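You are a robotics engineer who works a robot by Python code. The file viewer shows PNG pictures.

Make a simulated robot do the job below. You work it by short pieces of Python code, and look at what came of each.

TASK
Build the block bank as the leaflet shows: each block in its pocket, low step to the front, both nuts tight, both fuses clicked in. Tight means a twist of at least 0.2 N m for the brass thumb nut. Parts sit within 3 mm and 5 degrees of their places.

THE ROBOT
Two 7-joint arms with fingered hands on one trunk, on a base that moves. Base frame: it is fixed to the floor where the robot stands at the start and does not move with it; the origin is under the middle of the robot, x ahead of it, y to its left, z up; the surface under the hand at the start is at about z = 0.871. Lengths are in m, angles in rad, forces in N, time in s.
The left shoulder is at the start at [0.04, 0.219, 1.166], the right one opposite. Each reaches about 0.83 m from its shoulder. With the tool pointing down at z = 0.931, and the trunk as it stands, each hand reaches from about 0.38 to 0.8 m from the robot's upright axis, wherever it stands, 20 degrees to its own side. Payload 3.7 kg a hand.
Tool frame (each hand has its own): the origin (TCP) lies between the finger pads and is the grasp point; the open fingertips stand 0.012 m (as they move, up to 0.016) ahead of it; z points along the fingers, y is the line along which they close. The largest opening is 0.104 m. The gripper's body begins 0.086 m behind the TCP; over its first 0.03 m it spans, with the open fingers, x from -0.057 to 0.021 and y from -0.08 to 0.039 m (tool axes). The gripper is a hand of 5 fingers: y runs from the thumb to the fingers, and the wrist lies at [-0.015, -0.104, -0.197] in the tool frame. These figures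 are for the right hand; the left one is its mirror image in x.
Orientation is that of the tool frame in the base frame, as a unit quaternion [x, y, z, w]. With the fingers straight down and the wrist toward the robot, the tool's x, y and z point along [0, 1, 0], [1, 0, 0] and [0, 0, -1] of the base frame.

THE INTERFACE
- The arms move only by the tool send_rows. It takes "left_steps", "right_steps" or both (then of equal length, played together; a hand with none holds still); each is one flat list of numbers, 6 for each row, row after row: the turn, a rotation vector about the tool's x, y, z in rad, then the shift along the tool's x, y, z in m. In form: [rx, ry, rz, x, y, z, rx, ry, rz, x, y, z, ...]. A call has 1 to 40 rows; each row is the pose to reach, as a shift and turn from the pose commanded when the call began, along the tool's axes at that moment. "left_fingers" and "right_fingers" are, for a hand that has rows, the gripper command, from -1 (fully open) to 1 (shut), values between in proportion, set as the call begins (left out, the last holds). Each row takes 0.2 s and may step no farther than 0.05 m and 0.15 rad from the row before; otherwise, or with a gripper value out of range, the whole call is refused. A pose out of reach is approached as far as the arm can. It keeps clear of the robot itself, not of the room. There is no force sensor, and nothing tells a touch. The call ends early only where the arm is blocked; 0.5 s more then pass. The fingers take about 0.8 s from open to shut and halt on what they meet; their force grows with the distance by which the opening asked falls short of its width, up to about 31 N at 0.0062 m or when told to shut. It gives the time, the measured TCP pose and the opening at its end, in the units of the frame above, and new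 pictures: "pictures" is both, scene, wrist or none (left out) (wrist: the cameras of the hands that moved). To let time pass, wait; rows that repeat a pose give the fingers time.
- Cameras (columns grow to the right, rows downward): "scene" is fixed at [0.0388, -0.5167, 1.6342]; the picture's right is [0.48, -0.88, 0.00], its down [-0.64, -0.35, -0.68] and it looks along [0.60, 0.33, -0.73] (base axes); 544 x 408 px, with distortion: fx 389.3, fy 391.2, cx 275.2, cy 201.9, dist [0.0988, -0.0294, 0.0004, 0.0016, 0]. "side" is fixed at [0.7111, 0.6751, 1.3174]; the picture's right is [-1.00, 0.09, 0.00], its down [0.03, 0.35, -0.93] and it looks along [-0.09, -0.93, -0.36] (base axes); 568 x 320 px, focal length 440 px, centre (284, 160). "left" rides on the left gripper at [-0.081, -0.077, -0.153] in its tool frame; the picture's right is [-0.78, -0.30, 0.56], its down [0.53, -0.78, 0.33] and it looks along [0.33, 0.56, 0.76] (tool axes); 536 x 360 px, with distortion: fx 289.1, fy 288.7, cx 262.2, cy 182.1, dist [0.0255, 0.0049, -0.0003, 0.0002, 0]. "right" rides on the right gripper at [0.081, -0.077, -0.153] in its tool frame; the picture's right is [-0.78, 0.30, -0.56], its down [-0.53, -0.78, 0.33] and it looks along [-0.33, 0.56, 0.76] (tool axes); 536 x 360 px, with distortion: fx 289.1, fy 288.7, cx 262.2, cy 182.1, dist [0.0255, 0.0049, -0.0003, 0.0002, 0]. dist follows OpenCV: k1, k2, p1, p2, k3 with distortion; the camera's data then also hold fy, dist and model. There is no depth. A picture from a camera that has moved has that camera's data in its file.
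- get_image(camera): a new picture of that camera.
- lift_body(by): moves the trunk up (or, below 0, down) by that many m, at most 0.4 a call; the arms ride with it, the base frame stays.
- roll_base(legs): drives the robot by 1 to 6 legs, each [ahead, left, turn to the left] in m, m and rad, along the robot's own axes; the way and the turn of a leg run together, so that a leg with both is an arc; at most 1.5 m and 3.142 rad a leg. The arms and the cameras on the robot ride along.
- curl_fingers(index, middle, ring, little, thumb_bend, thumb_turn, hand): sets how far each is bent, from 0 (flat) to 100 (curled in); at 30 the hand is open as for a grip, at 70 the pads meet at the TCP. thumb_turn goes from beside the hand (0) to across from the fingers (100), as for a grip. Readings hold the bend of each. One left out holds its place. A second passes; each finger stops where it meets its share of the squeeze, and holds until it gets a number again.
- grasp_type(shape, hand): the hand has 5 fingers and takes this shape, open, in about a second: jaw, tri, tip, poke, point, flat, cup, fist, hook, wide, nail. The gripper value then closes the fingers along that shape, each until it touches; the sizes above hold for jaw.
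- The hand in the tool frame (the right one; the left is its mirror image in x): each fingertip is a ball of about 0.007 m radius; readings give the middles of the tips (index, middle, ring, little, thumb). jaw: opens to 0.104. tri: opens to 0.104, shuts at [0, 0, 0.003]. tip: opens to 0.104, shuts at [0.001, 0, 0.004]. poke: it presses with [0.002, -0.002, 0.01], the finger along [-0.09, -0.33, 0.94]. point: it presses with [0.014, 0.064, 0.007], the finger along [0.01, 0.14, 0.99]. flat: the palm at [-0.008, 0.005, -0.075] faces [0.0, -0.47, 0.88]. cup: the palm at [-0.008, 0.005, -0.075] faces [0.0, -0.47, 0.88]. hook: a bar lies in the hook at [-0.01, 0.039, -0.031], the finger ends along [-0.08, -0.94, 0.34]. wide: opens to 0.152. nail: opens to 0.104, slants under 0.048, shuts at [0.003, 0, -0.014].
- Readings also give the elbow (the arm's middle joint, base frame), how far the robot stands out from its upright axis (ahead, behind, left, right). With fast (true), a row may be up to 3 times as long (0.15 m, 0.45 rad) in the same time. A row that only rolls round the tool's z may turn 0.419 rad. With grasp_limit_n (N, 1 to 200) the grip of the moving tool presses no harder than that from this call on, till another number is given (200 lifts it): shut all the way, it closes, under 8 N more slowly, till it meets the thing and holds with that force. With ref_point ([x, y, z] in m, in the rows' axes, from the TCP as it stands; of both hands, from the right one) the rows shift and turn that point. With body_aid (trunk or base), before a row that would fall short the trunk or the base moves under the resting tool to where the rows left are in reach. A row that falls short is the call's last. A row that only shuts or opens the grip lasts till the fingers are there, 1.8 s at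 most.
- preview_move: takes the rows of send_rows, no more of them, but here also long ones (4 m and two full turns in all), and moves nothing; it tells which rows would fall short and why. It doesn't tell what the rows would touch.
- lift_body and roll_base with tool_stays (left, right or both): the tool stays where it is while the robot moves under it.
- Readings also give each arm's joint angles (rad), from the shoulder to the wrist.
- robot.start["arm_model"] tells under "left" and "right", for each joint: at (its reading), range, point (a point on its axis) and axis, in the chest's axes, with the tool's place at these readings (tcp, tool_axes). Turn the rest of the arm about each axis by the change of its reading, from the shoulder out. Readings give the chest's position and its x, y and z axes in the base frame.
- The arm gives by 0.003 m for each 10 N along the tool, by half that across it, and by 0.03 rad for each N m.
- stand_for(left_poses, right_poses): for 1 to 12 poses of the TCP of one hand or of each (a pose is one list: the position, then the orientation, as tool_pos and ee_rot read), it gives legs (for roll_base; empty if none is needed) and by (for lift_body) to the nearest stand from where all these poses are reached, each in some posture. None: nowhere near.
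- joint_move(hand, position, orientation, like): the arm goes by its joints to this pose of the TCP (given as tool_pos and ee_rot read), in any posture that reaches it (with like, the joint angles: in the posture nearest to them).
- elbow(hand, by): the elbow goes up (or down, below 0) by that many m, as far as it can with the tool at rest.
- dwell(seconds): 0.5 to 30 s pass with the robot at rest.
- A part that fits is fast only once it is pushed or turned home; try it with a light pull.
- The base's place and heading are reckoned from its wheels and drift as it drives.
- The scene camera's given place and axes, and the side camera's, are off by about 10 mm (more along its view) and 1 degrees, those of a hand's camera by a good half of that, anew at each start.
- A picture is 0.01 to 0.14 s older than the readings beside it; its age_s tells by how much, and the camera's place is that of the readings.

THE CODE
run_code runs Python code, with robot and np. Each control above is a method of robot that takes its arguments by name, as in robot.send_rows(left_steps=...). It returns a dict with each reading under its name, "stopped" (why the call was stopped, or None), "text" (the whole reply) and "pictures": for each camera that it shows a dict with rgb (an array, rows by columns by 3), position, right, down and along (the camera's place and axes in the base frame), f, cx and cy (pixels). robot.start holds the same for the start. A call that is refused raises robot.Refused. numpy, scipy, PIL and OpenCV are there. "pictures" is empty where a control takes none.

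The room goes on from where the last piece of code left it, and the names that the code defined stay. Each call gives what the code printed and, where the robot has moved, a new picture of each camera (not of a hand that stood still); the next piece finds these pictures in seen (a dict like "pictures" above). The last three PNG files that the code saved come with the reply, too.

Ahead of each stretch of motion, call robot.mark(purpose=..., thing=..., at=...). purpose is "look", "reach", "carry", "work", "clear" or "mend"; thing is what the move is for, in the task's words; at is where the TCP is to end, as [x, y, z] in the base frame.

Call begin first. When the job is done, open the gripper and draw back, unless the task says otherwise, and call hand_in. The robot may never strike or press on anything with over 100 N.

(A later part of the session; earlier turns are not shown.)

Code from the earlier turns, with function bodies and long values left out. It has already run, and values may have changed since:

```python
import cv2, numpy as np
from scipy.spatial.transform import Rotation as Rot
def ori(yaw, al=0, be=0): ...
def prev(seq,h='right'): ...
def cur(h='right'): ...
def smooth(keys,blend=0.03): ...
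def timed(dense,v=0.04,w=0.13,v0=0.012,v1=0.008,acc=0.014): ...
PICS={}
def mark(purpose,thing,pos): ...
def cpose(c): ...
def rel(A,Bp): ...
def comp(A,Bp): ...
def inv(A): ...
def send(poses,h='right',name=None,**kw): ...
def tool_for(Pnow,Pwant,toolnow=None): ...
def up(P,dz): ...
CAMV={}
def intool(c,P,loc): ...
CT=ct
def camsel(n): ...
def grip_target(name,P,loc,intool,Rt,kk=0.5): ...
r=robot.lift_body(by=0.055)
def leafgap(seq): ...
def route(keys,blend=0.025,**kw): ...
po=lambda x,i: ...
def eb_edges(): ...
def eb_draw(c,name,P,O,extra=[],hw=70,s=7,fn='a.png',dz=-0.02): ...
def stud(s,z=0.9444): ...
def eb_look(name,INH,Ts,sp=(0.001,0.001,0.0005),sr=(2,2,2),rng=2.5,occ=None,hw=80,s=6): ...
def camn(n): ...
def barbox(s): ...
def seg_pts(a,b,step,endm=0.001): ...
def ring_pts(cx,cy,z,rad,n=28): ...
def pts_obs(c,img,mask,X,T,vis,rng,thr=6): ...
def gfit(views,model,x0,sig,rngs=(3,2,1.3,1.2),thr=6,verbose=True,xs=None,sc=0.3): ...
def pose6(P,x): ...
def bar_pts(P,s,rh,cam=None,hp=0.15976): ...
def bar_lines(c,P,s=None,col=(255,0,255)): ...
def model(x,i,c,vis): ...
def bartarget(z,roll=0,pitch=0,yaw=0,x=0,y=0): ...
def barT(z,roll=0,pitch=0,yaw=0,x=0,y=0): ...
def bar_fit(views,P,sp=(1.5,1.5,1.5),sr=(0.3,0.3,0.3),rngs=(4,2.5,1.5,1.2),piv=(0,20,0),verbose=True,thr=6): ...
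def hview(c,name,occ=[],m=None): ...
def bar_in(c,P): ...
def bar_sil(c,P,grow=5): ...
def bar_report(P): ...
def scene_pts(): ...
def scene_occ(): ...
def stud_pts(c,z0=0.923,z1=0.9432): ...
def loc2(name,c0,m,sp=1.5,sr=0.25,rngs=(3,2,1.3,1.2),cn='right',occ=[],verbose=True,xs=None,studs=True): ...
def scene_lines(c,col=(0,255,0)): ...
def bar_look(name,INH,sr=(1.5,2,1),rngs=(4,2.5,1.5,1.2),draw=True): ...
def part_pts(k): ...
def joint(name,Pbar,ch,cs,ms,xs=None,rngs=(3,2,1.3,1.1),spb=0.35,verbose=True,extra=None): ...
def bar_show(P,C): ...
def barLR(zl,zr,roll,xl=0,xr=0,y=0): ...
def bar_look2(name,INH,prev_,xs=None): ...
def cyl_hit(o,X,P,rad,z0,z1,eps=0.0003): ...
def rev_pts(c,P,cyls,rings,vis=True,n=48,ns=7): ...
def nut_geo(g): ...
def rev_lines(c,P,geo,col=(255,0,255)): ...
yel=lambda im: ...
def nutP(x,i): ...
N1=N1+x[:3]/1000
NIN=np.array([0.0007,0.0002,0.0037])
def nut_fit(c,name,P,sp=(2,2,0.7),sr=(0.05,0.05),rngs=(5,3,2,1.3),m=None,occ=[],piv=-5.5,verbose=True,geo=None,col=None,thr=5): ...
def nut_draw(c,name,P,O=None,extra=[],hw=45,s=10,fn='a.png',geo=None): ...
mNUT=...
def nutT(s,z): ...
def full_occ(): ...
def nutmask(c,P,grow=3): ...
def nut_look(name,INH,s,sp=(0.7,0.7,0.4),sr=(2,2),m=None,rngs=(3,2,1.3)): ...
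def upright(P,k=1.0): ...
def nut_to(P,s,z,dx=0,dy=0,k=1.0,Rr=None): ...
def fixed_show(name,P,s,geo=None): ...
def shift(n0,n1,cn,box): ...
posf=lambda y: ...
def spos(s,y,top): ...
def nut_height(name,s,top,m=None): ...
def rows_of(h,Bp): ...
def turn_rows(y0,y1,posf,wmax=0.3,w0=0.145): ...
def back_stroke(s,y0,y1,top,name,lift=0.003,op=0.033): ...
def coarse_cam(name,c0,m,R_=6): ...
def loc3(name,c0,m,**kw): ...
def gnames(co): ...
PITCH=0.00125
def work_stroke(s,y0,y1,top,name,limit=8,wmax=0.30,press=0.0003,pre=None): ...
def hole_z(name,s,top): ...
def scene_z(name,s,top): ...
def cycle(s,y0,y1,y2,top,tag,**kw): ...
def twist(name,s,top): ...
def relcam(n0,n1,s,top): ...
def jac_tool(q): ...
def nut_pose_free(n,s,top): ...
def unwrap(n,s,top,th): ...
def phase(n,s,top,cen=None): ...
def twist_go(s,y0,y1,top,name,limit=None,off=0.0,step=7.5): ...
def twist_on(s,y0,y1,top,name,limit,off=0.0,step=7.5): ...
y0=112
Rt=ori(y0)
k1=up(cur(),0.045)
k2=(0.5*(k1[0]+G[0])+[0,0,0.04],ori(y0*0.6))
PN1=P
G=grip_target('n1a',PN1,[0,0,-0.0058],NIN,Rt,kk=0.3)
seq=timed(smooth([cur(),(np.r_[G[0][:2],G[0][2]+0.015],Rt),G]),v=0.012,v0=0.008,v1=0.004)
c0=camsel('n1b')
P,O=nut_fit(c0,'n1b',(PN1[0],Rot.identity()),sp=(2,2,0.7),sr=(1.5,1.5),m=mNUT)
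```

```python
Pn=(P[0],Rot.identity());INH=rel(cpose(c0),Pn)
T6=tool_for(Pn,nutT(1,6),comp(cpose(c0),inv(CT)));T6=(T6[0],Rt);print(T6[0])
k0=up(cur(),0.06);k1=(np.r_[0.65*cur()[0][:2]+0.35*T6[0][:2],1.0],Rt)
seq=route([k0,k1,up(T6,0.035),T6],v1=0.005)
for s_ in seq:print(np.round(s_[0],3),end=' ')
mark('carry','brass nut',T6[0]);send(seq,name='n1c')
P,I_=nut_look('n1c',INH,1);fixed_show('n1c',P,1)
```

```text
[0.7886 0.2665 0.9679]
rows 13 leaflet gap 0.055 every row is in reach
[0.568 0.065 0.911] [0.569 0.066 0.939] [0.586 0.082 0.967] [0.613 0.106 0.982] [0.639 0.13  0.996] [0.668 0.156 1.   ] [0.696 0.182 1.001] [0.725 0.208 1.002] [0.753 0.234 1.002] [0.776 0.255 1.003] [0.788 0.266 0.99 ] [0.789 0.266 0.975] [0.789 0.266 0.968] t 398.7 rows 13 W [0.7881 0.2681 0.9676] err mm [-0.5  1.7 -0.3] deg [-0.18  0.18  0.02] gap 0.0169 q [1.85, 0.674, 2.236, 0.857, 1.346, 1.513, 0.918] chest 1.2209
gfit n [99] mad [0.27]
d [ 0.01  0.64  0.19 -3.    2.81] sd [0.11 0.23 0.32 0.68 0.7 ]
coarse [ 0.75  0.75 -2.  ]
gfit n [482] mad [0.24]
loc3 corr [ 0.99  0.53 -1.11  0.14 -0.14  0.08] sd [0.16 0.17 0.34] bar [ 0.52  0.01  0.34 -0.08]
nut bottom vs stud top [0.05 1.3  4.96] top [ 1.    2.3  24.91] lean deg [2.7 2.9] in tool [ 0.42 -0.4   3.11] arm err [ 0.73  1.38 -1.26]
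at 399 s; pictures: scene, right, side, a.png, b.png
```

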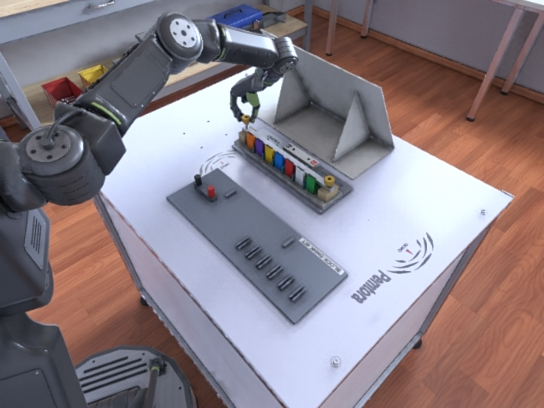

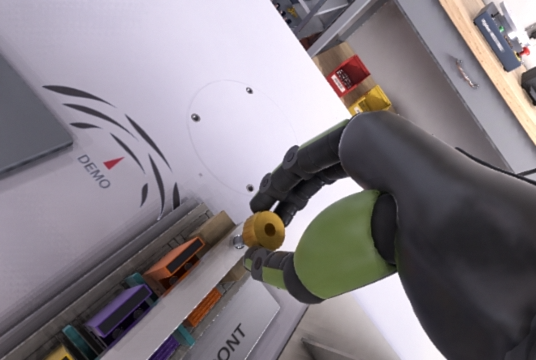

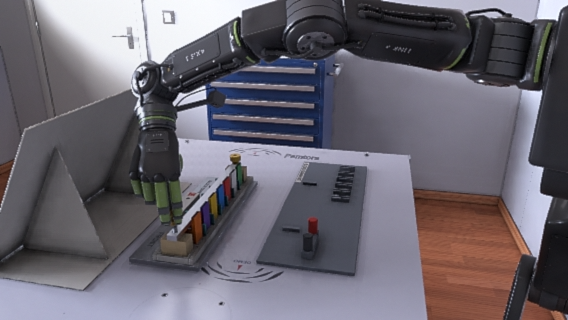

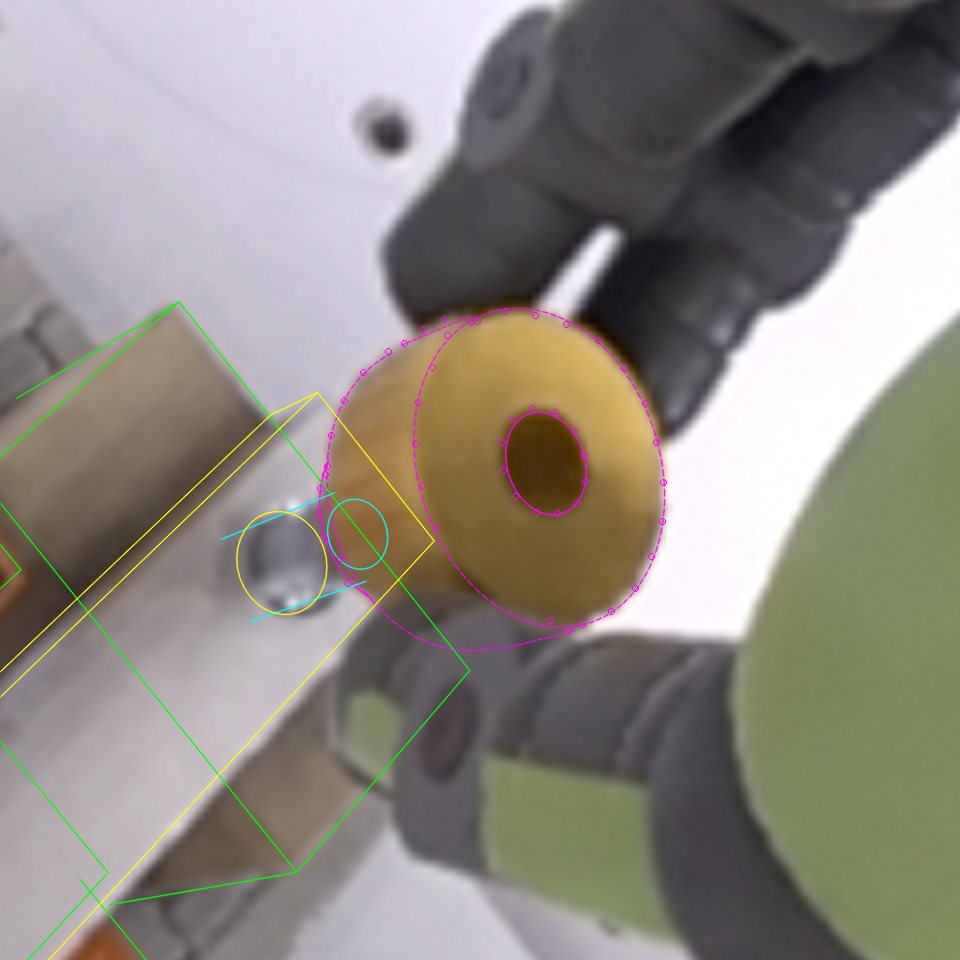

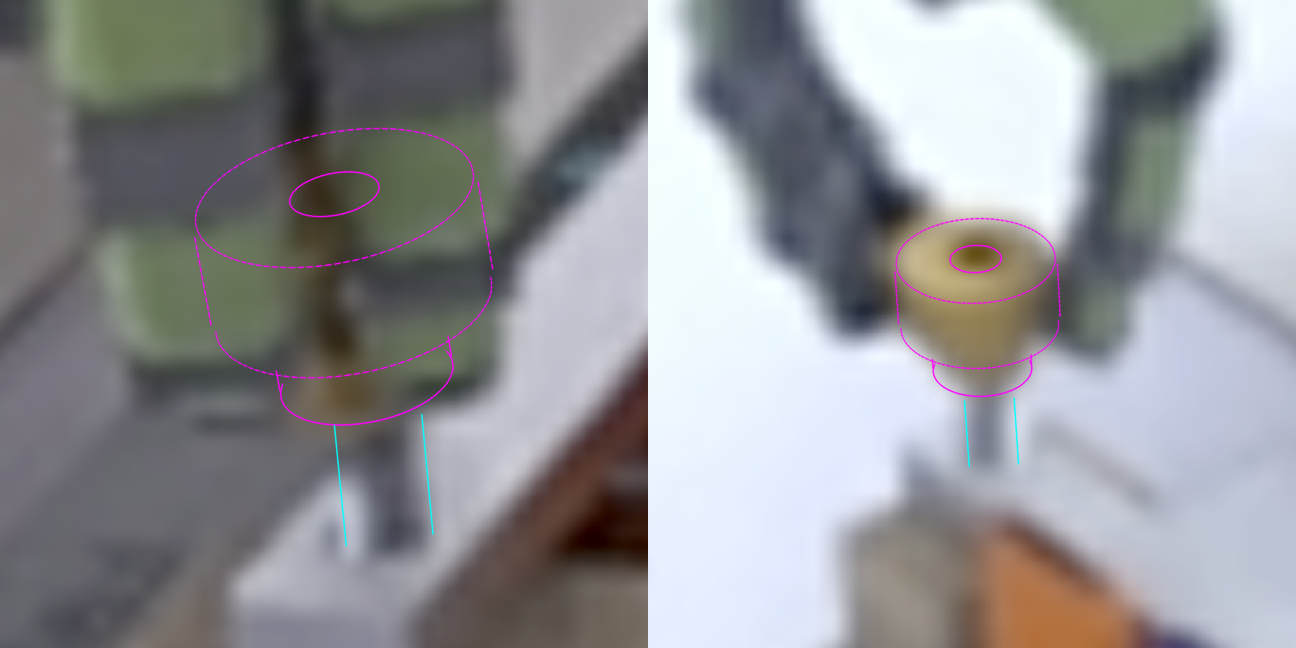

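```python
P,I_=nut_look('n1c',INH,1,sr=(0.3,0.3));fixed_show('n1c',P,1)
# compare with how the right nut looked in the hand when it sat on its stud
for n in ['n2c','n2f','n2k','R5w']:
    c0=camsel(n);I0=comp(inv(CT),(np.zeros(3),Rot.identity()))
    Tn=comp(cpose(c0),inv(CT));Pq,O=nut_fit(c0,n,(Tn[0]+Tn[1].apply([0.0005,-0.0005,0.0033])+[0,0,0.0058],Rot.identity()),sp=(1,1,0.4),sr=(2,2),m=mNUT,verbose=False)
    print(n,intool(c0,Pq,[0,0,-0.0058]),np.round(np.degrees(Tn[1].inv().apply(Pq[1].apply([0,0,1]))),1))
c0=camsel('n1c');Tn=comp(cpose(c0),inv(CT));Pq,O=nut_fit(c0,'n1c',(Tn[0]+Tn[1].apply([0.0005,-0.0005,0.0033])+[0,0,0.0058],Rot.identity()),sp=(1,1,0.4),sr=(2,2),m=mNUT,verbose=False)
print('n1c',intool(c0,Pq,[0,0,-0.0058]),np.round(np.degrees(Tn[1].inv().apply(Pq[1].apply([0,0,1]))),1))
```

```text
gfit n [90] mad [0.33]
d [-0.17  0.34  0.38 -0.06  0.13] sd [0.11 0.24 0.32 0.28 0.29]
coarse [ 0.75  0.75 -2.  ]
gfit n [483] mad [0.24]
loc3 corr [ 0.99  0.53 -1.12  0.14 -0.14  0.08] sd [0.16 0.17 0.33] bar [ 0.52  0.03  0.35 -0.08]
nut bottom vs stud top [0.56 1.74 5.11] top [ 0.57  1.72 25.11] lean deg [ 0.  -0.1] in tool [ 0.68 -0.6   2.92] arm err [ 0.73  1.38 -1.27]
n2c [0.74 0.89 3.14] [ -4.5   1.5 -57.1]
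n2f [0.86 0.67 3.24] [ -0.2   0.  -57.3]
n2k [-0.12  0.11  2.82] [ -0.8   0.4 -57.3]
R5w [ 2.48 -0.84  3.19] [ -4.7   0.8 -57.1]
n1c [ 0.37 -0.33  3.2 ] [ -3.7   1.6 -57.2]
at 399 s; pictures: a.png, b.png
```

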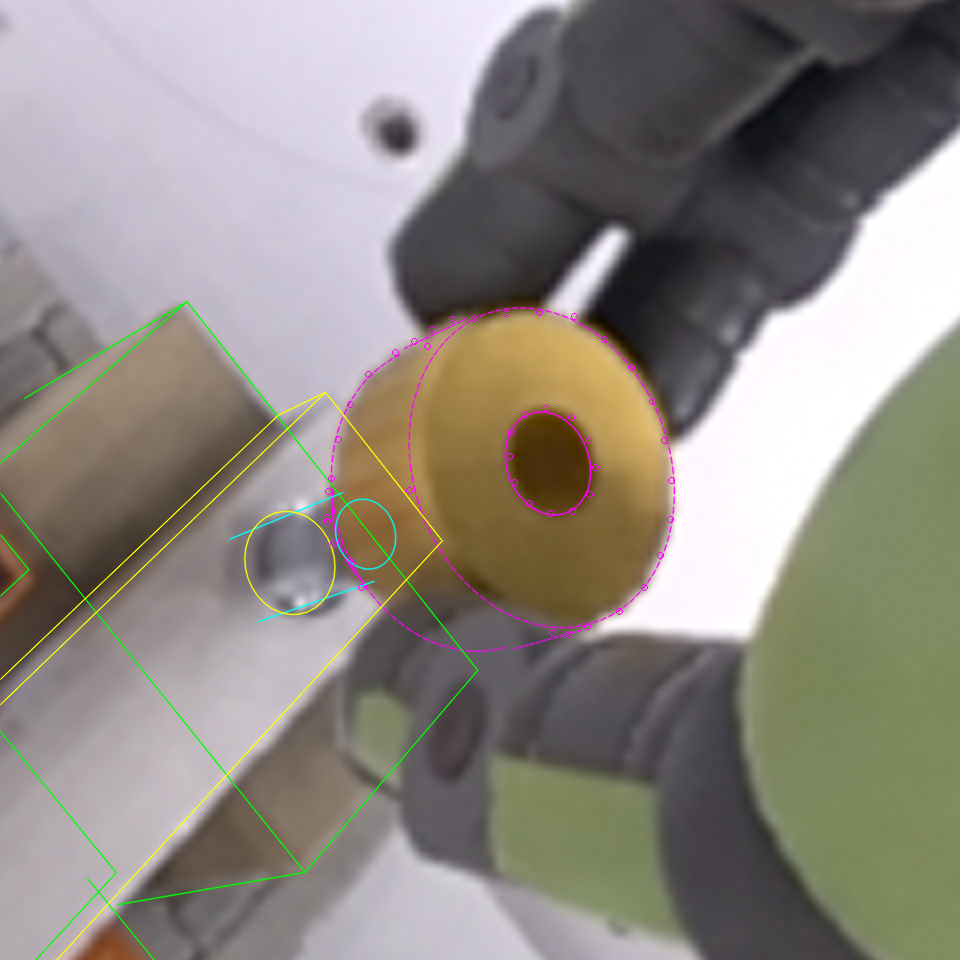

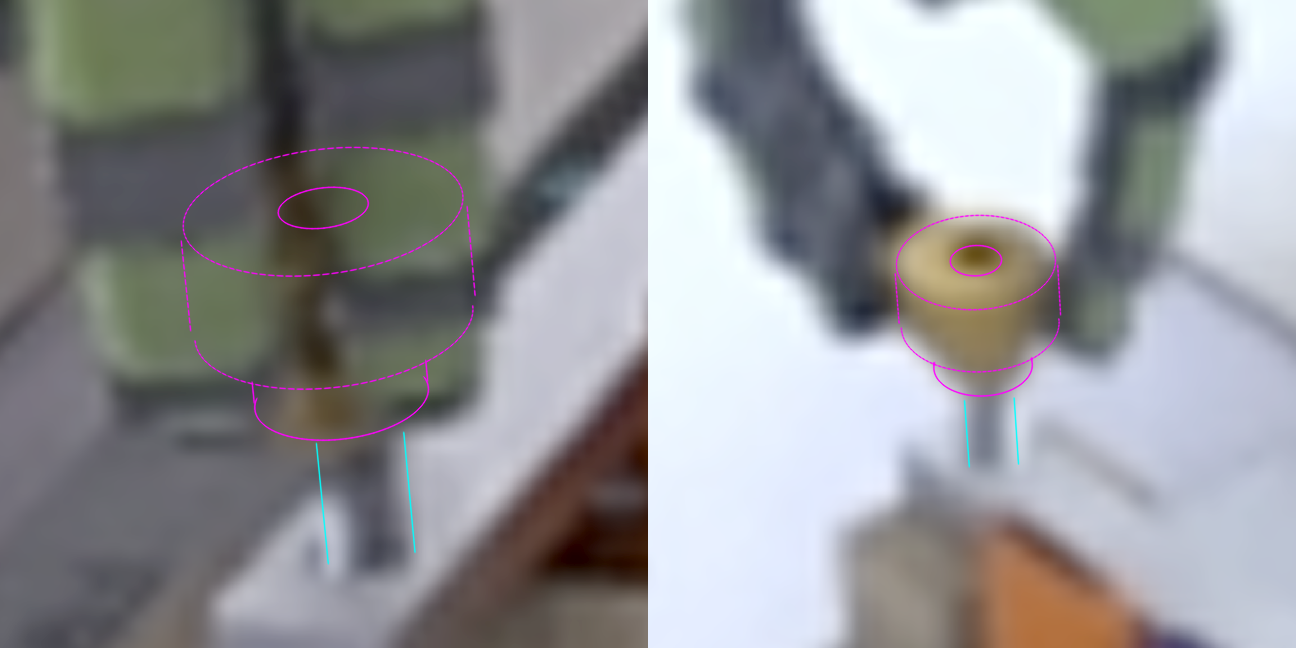

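```python
INH=I_;d=nutT(1,1.5)[0]-P[0];T2=(cur()[0]+d,Rt);print(d)
mark('carry','brass nut',T2[0]);send([(cur()[0]+d*[0.8,0.8,0.5],Rt),T2],name='n1d')
P,I_=nut_look('n1d',INH,1,sr=(0.3,0.3));fixed_show('n1d',P,1)
```

```text
[-0.0006 -0.0017 -0.0036]
t 400.0 rows 2 W [0.7876 0.2653 0.9631] err mm [-0.4  0.5 -1.2] deg [-0.04  0.11  0.02] gap 0.0169 q [1.847, 0.675, 2.238, 0.866, 1.346, 1.51, 0.908] chest 1.221
gfit n [88] mad [0.34]
d [-0.12 -0.25  0.29 -0.09  0.13] sd [0.12 0.24 0.33 0.28 0.29]
coarse [ 0.75  0.75 -2.  ]
gfit n [436] mad [0.2]
loc3 corr [ 0.67  0.41 -0.66  0.11 -0.29 -0.  ] sd [0.17 0.2  0.34] bar [ 0.57 -0.    0.37 -0.13]
nut bottom vs stud top [-0.39 -0.93  1.8 ] top [-0.39 -0.93 21.8 ] lean deg [-0. -0.] in tool [ 0.88 -0.78  2.63] arm err [ 0.45  0.69 -1.25]
at 400 s; pictures: scene, right, side, a.png, b.png
```

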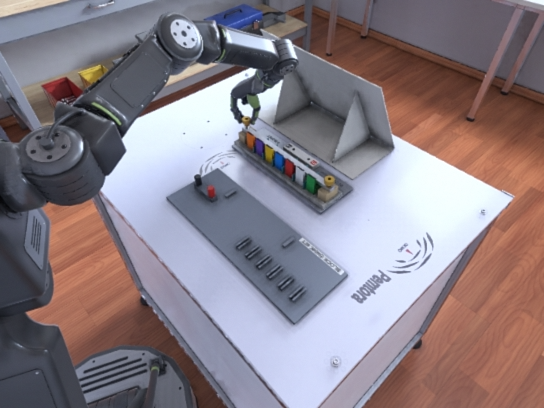

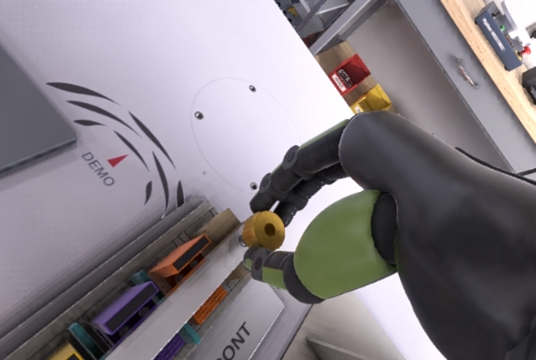

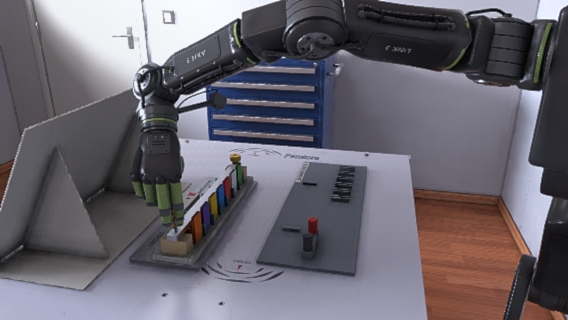

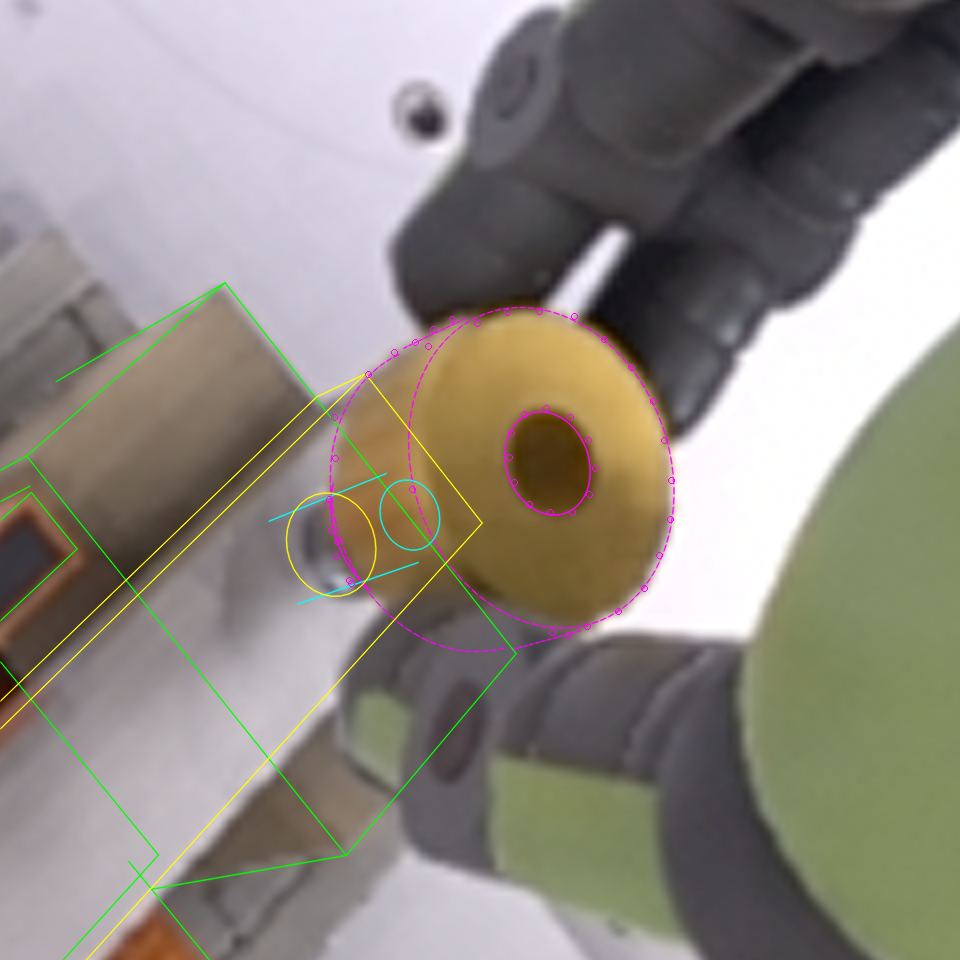

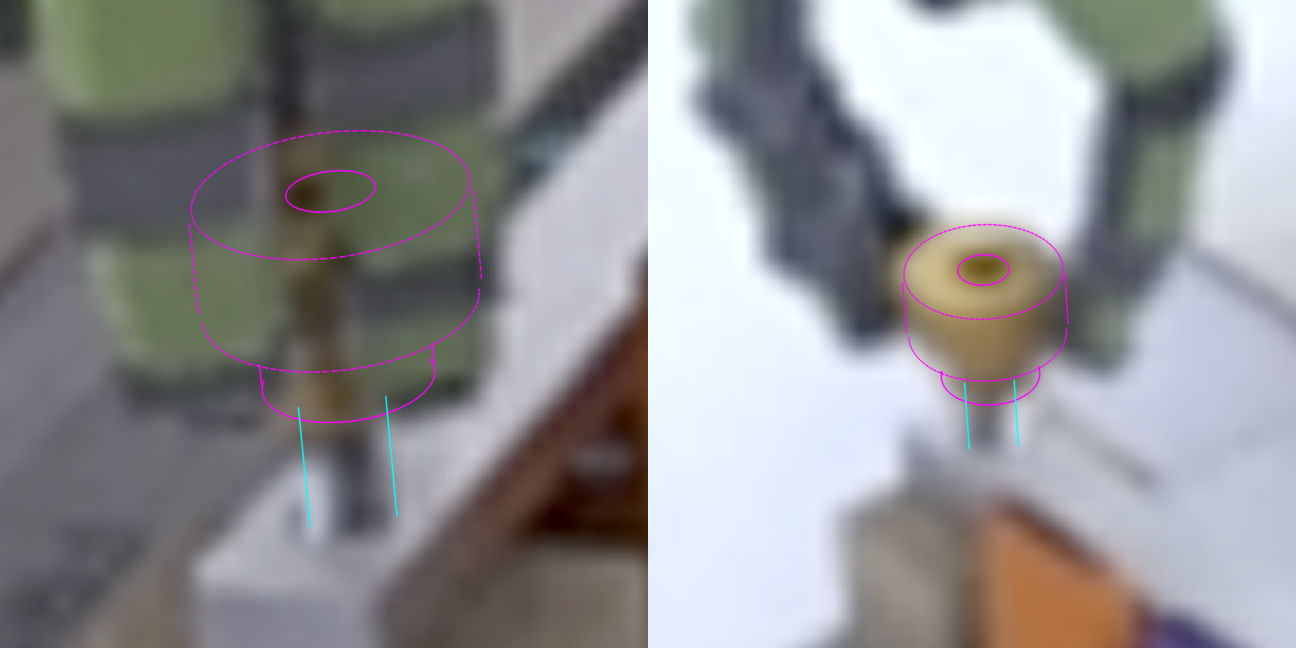

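```python
d=np.array([0.0002,0.0005,-0.0066]);T3=(cur()[0]+d,Rt);p0=cur()[0]
mark('carry','brass nut',T3[0]);send([(p0+d*[1,1,0.2],Rt),(p0+d*[1,1,0.5],Rt),(p0+d*[1,1,0.8],Rt),T3],name='n1e')
P,I_=nut_look('n1e',INH,1,sr=(1,1));fixed_show('n1e',P,1);print(r['right_fingertips'])
```

```text
t 401.2 rows 4 W [0.7881 0.2648 0.96  ] err mm [-0.2 -0.4  2.3] deg [-0.04  0.11  0.02] gap 0.017 q [1.831, 0.681, 2.248, 0.855, 1.351, 1.504, 0.904] chest 1.221
gfit n [99] mad [0.31]
d [-0.08  0.38 -0.08 -0.93  1.5 ] sd [0.11 0.24 0.32 0.63 0.66]
coarse [ 0.75  0.75 -2.  ]
gfit n [441] mad [0.21]
loc3 corr [ 0.54  0.47 -0.6   0.02 -0.2   0.04] sd [0.17 0.18 0.34] bar [ 0.51 -0.    0.43 -0.1 ]
nut bottom vs stud top [-0.53 -0.48 -3.35] top [-0.02 -0.16 16.64] lean deg [1.4 0.9] in tool [ 0.61 -0.22  3.  ] arm err [0.45 0.25 0.55]
[[0.0087, 0.0151, 0.0037], [-0.0091, 0.0154, 0.0038], [-0.0249, -0.0029, -0.0655], [-0.0368, -0.0058, -0.0708], [0.0004, -0.0189, 0.003]]
at 401 s; pictures: scene, right, side, a.png, b.png
```

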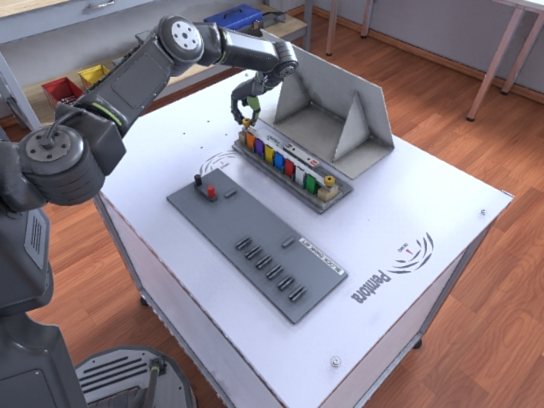

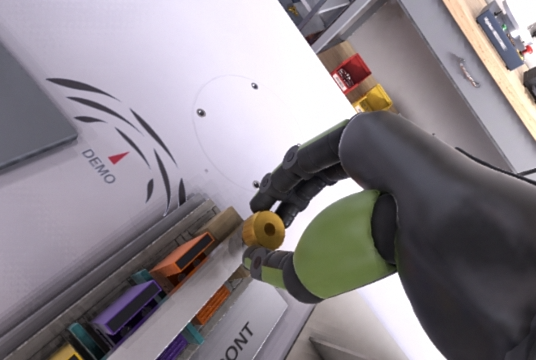

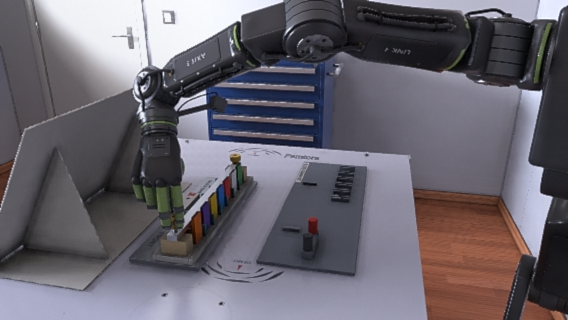

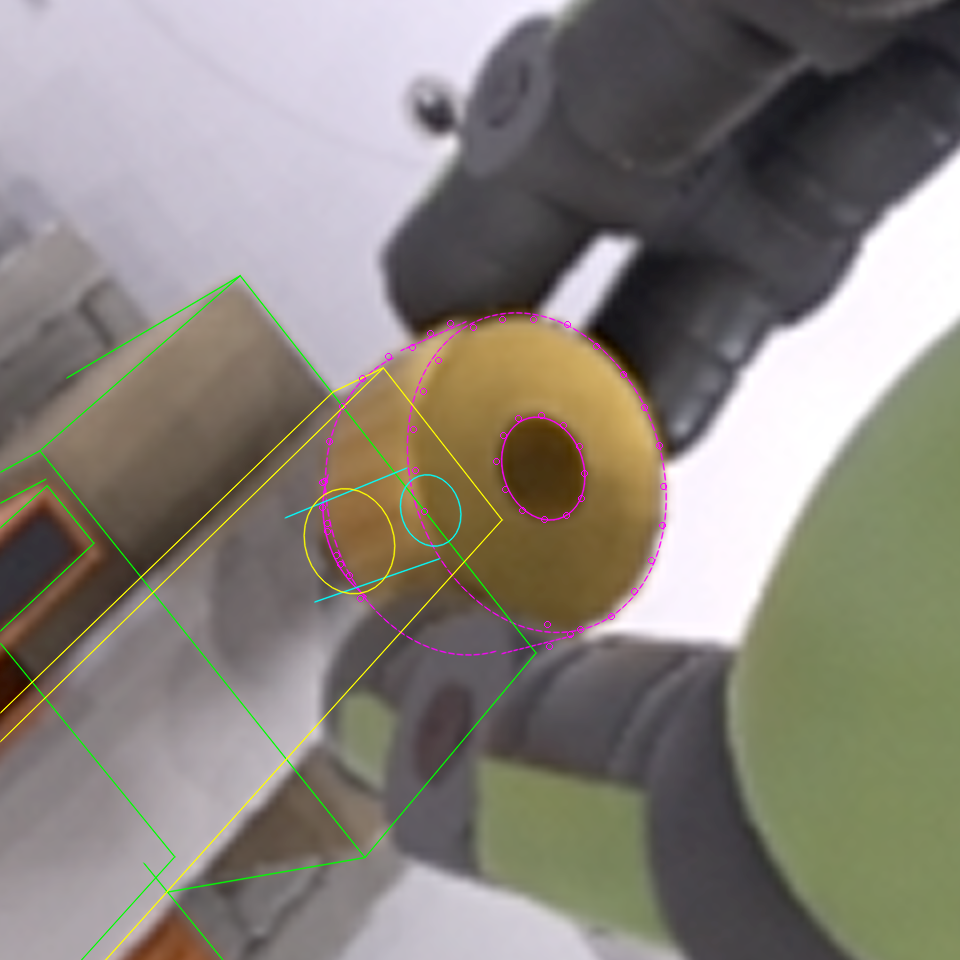

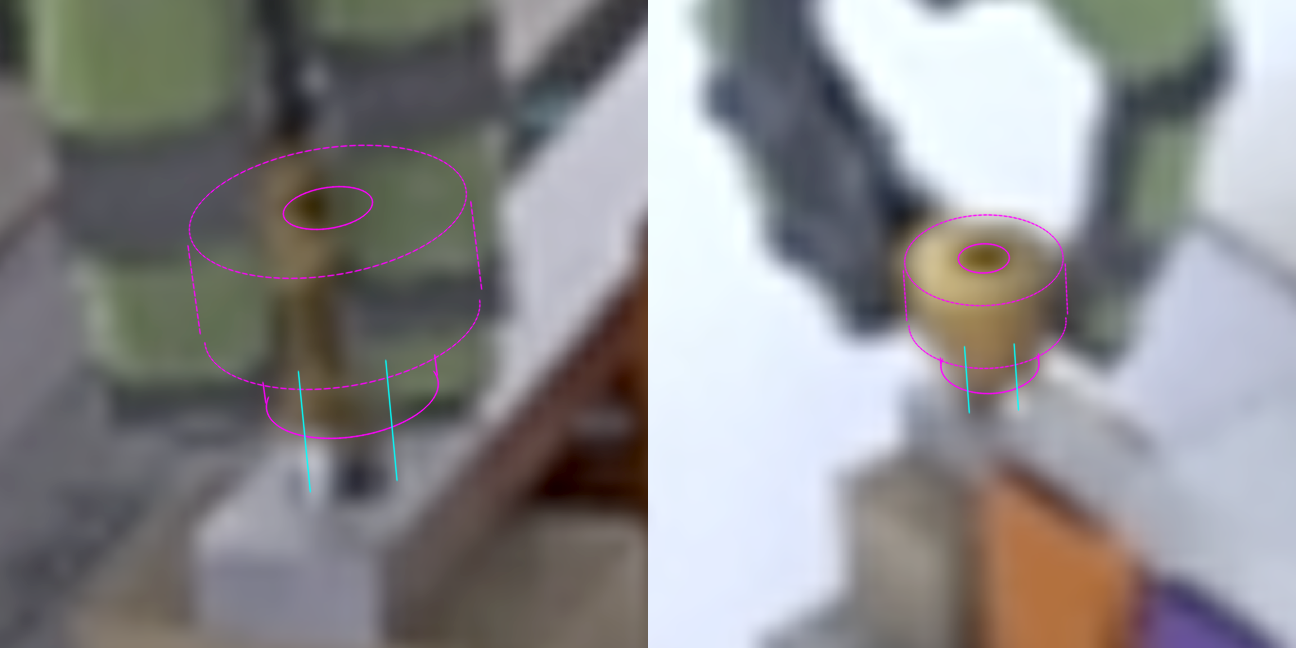

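```python
T4=(cur()[0]+[0.0001,0.0002,-0.0024],Rt)
mark('carry','brass nut',T4[0]);send([(cur()[0]+[0.0001,0.0002,-0.0013],Rt),T4],name='n1f')
P,I_=nut_look('n1f',INH,1,sr=(1,1));fixed_show('n1f',P,1);print(r['right_fingertips'])
for n in ['n2e','n2f','n2g','n2h']:
    if n in CAMV: print(n,PICS[n]['cmd'][0],np.round((comp(cpose(CAMV[n]),inv(CT))[0]-PICS[n]['cmd'][0])*1000,2))
```

```text
t 401.9 rows 2 W [0.7883 0.2649 0.9564] err mm [-0.1 -0.6  1.1] deg [0.   0.   0.02] gap 0.0172 q [1.826, 0.681, 2.253, 0.857, 1.354, 1.501, 0.902] chest 1.221
gfit n [100] mad [0.27]
d [ 0.01  0.56  0.09 -0.5   1.6 ] sd [0.11 0.23 0.32 0.61 0.64]
coarse [ 0.    0.75 -2.  ]
gfit n [451] mad [0.2]
loc3 corr [ 0.41  0.81 -1.07  0.09 -0.25  0.11] sd [0.16 0.14 0.31] bar [ 0.38 -0.    0.31 -0.04]
nut bottom vs stud top [-0.41  0.3  -6.65] top [ 0.09  0.44 13.34] lean deg [1.4 0.4] in tool [ 0.47 -0.08  2.83] arm err [ 0.37  0.52 -0.51]
[[0.0087, 0.0151, 0.0037], [-0.0091, 0.0154, 0.0038], [-0.0249, -0.0029, -0.0655], [-0.0368, -0.0058, -0.0708], [0.0009, -0.0183, 0.0039]]
n2e [ 0.7865 -0.0539  0.957 ] [-0.22 -2.55  1.88]
n2f [ 0.7868 -0.0534  0.9543] [-0.35 -1.58  2.75]
n2g [ 0.785  -0.0562  0.9543] [-0.41  1.43  1.69]
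at 402 s; pictures: scene, side, a.png, b.png
```

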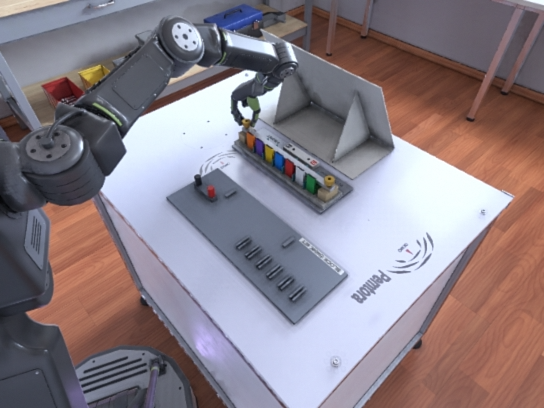

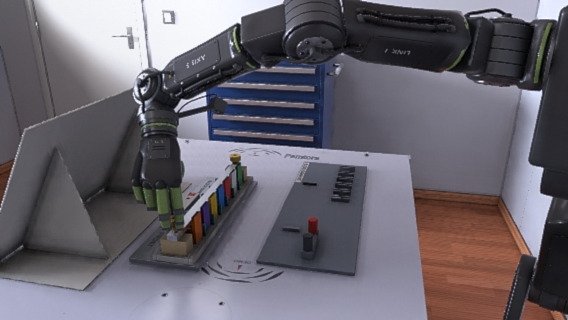

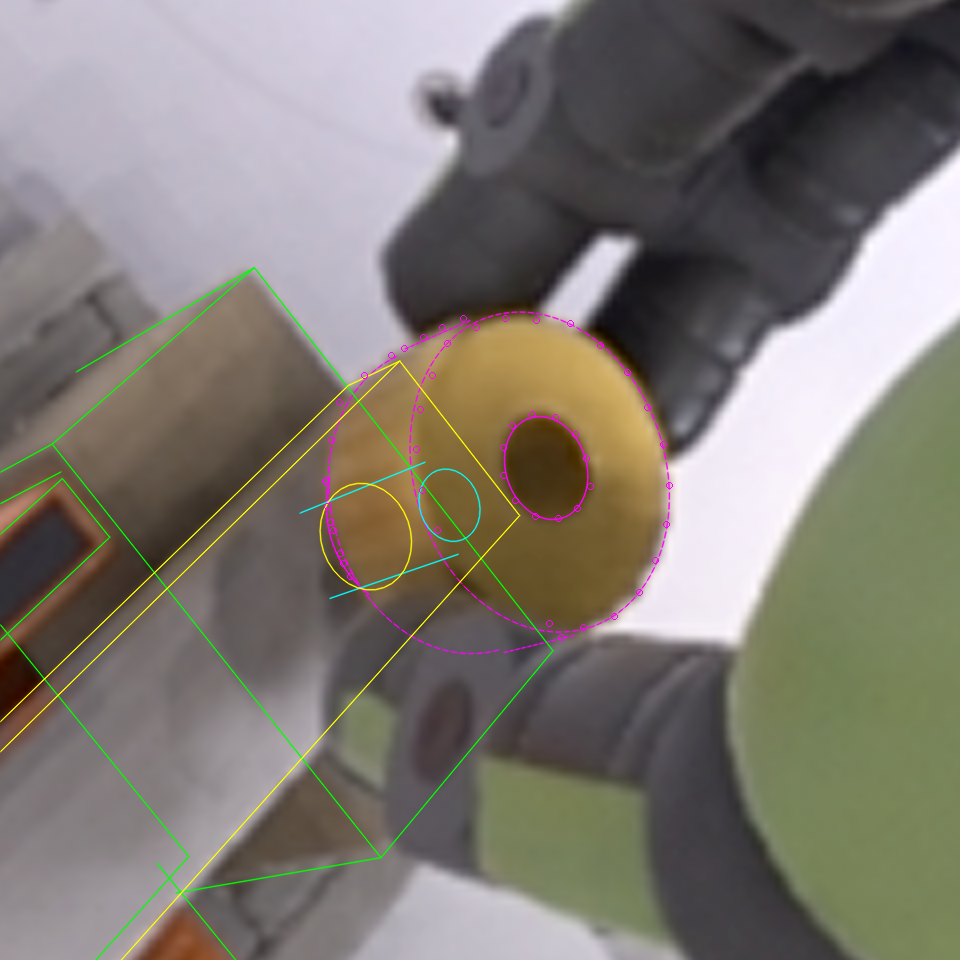

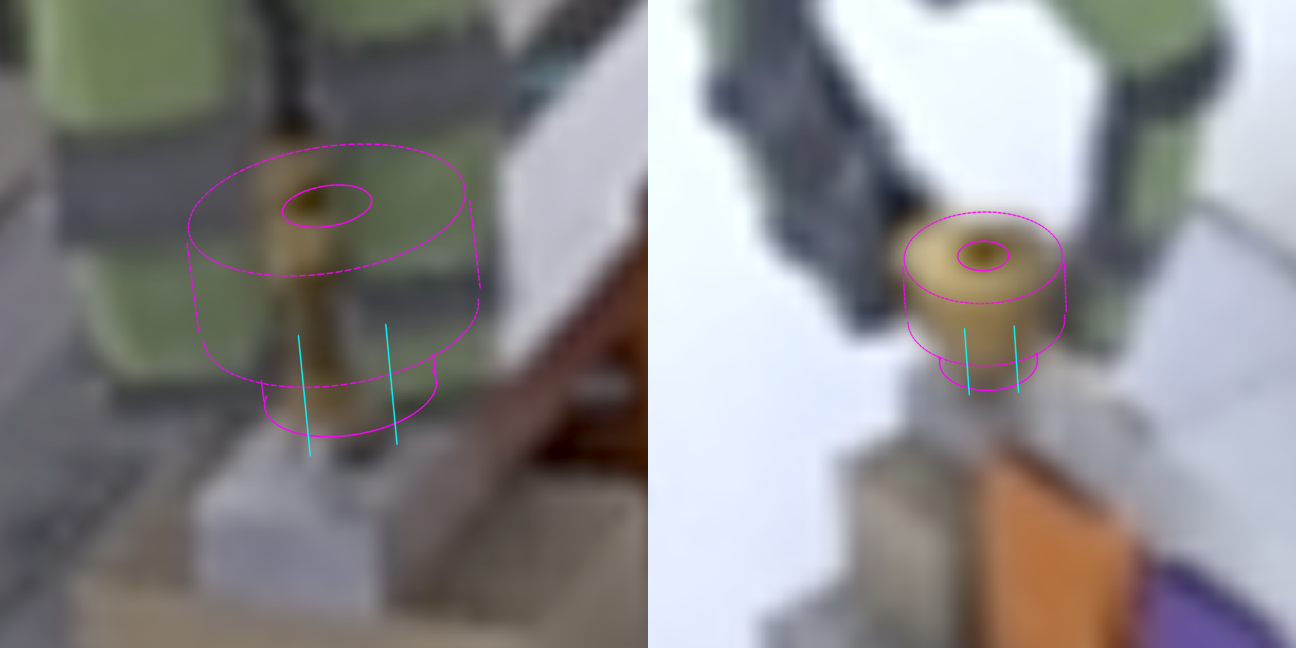

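```python
z0=cur()[0][2];pA=cur()[0][:2].copy();pB=np.array([0.7884,0.2652])
def f1(y):
    t=(112-y)/112;return np.r_[pA+(pB-pA)*t,z0-0.0003*min(1,t*4)-PITCH*(112-y)/360-0.0009*t]
rows=turn_rows(112,20,f1,0.28);mark('work','brass nut',rows[-1][0]);send(rows,name='n1g')
P,I_=nut_look('n1g',(I_[0],I_[1]),1,sr=(1,1),sp=(1,1,0.5));fixed_show('n1g',P,1);print(r['right_fingertips'])
```

```text
t 403.6 rows 7 W [0.7884 0.2645 0.9555] err mm [ 0.  -0.8  1.6] deg [ 0.05 -0.41 -0.45] gap 0.0173 q [2.039, 0.258, 2.236, 1.665, 2.018, 0.522, 1.597] chest 1.2207
gfit n [105] mad [0.37]
d [-0.31  0.53  0.14 -0.71  1.17] sd [0.13 0.29 0.38 0.6  0.63]
coarse [0.   0.75 2.  ]
gfit n [326] mad [0.18]
loc3 corr [-0.75  0.99  1.02 -0.1  -0.58  0.62] sd [0.21 0.16 0.47] bar [ 0.42 -0.15  0.33 -0.11]
nut bottom vs stud top [-0.54  1.94 -5.54] top [-0.42  0.95 14.43] lean deg [ 0.3 -2.8] in tool [0.56 0.53 2.69] arm err [-0.77  0.6   1.8 ]
[[0.0092, 0.015, 0.0041], [-0.0076, 0.0149, 0.0048], [-0.0249, -0.0029, -0.0655], [-0.0368, -0.0058, -0.0708], [0.0002, -0.0184, 0.0024]]
at 404 s; pictures: scene, right, side, a.png, b.png
```

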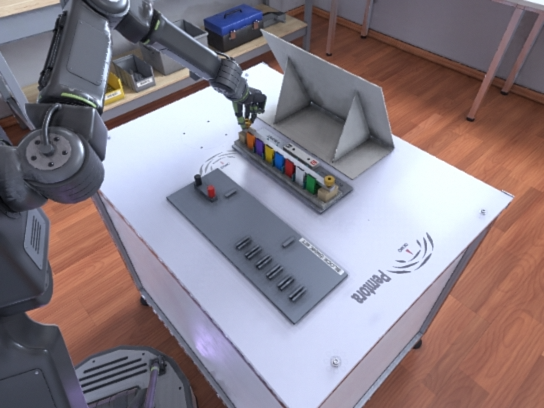

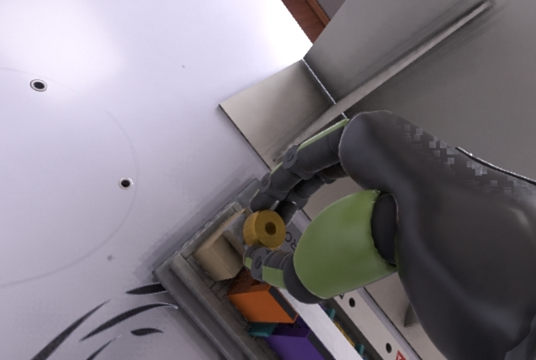

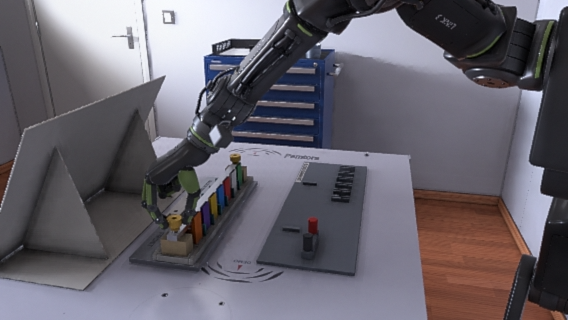

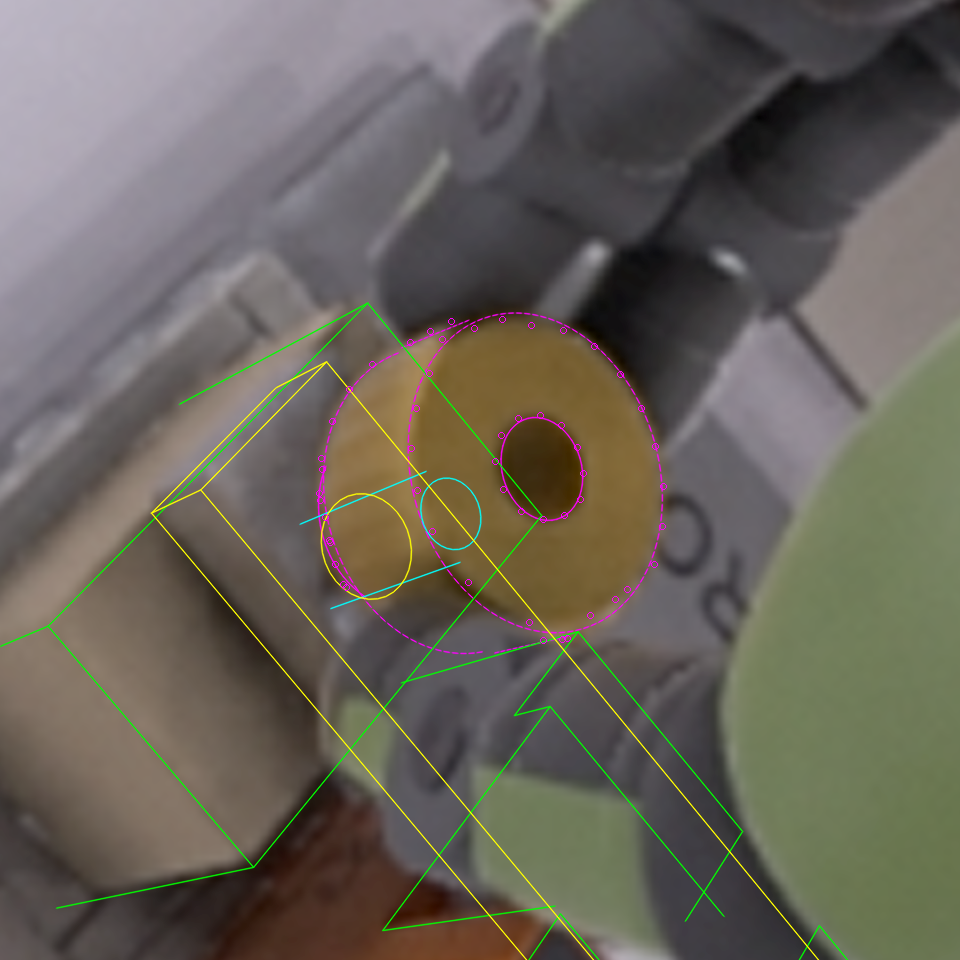

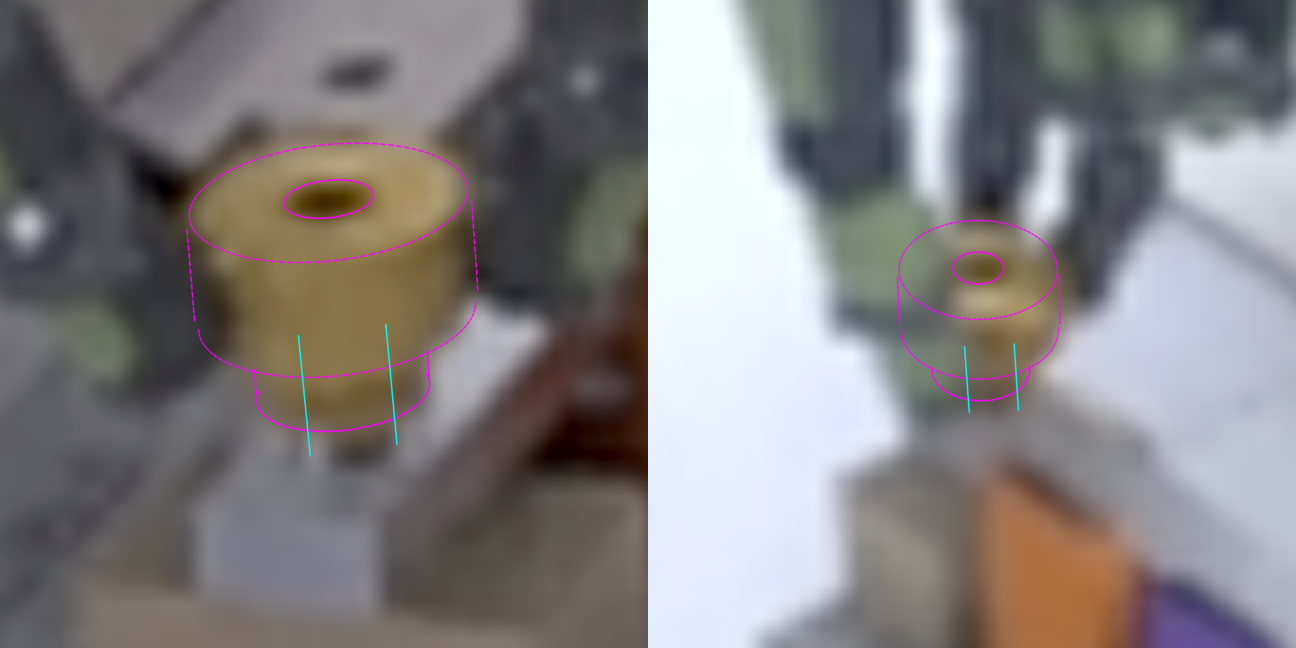

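```python
pC=cur()[0].copy()
def f2(y):
    t=(20-y)/82;return np.r_[pC[:2]+(np.array([0.7882,0.2650])-pC[:2])*t,pC[2]-PITCH*(20-y)/360+0.0003*t]
rows=turn_rows(20,-62,f2,0.28);mark('work','brass nut',rows[-1][0]);send(rows,name='n1h')
P,I_=nut_look('n1h',(I_[0],I_[1]),1,sr=(1,1),sp=(1,1,0.5));fixed_show('n1h',P,1);print(r['right_fingertips'],cur()[0])
```

```text
t 405.7 rows 7 W [0.7879 0.265  0.9549] err mm [-0.3 -0.   1. ] deg [-0.15  0.06 -0.23] gap 0.0173 q [1.995, 0.326, 2.559, 1.194, 2.838, -0.911, 1.876] chest 1.2193
gfit n [101] mad [0.38]
d [ 0.7  -0.05  0.09 -0.07  0.46] sd [0.14 0.29 0.38 0.6  0.63]
coarse [0.  1.5 2. ]
gfit n [219] mad [0.17]
loc3 corr [-0.07  0.13 -0.21 -0.37 -0.16  0.39] sd [0.24 0.29 0.49] bar [-0.14 -0.2   0.16  0.04]
nut bottom vs stud top [ 0.44 -0.16 -6.99] top [-0.71 -0.57 12.97] lean deg [-3.3 -1.2] in tool [-0.08  0.22  2.63] arm err [-0.2   0.1   0.27]
[[0.0092, 0.014, 0.0039], [-0.0076, 0.0149, 0.0048], [-0.0249, -0.0029, -0.0655], [-0.0368, -0.0058, -0.0708], [0.0005, -0.0183, 0.003]] [0.7882 0.265  0.9539]
at 406 s; pictures: scene, right, side, a.png, b.png
```

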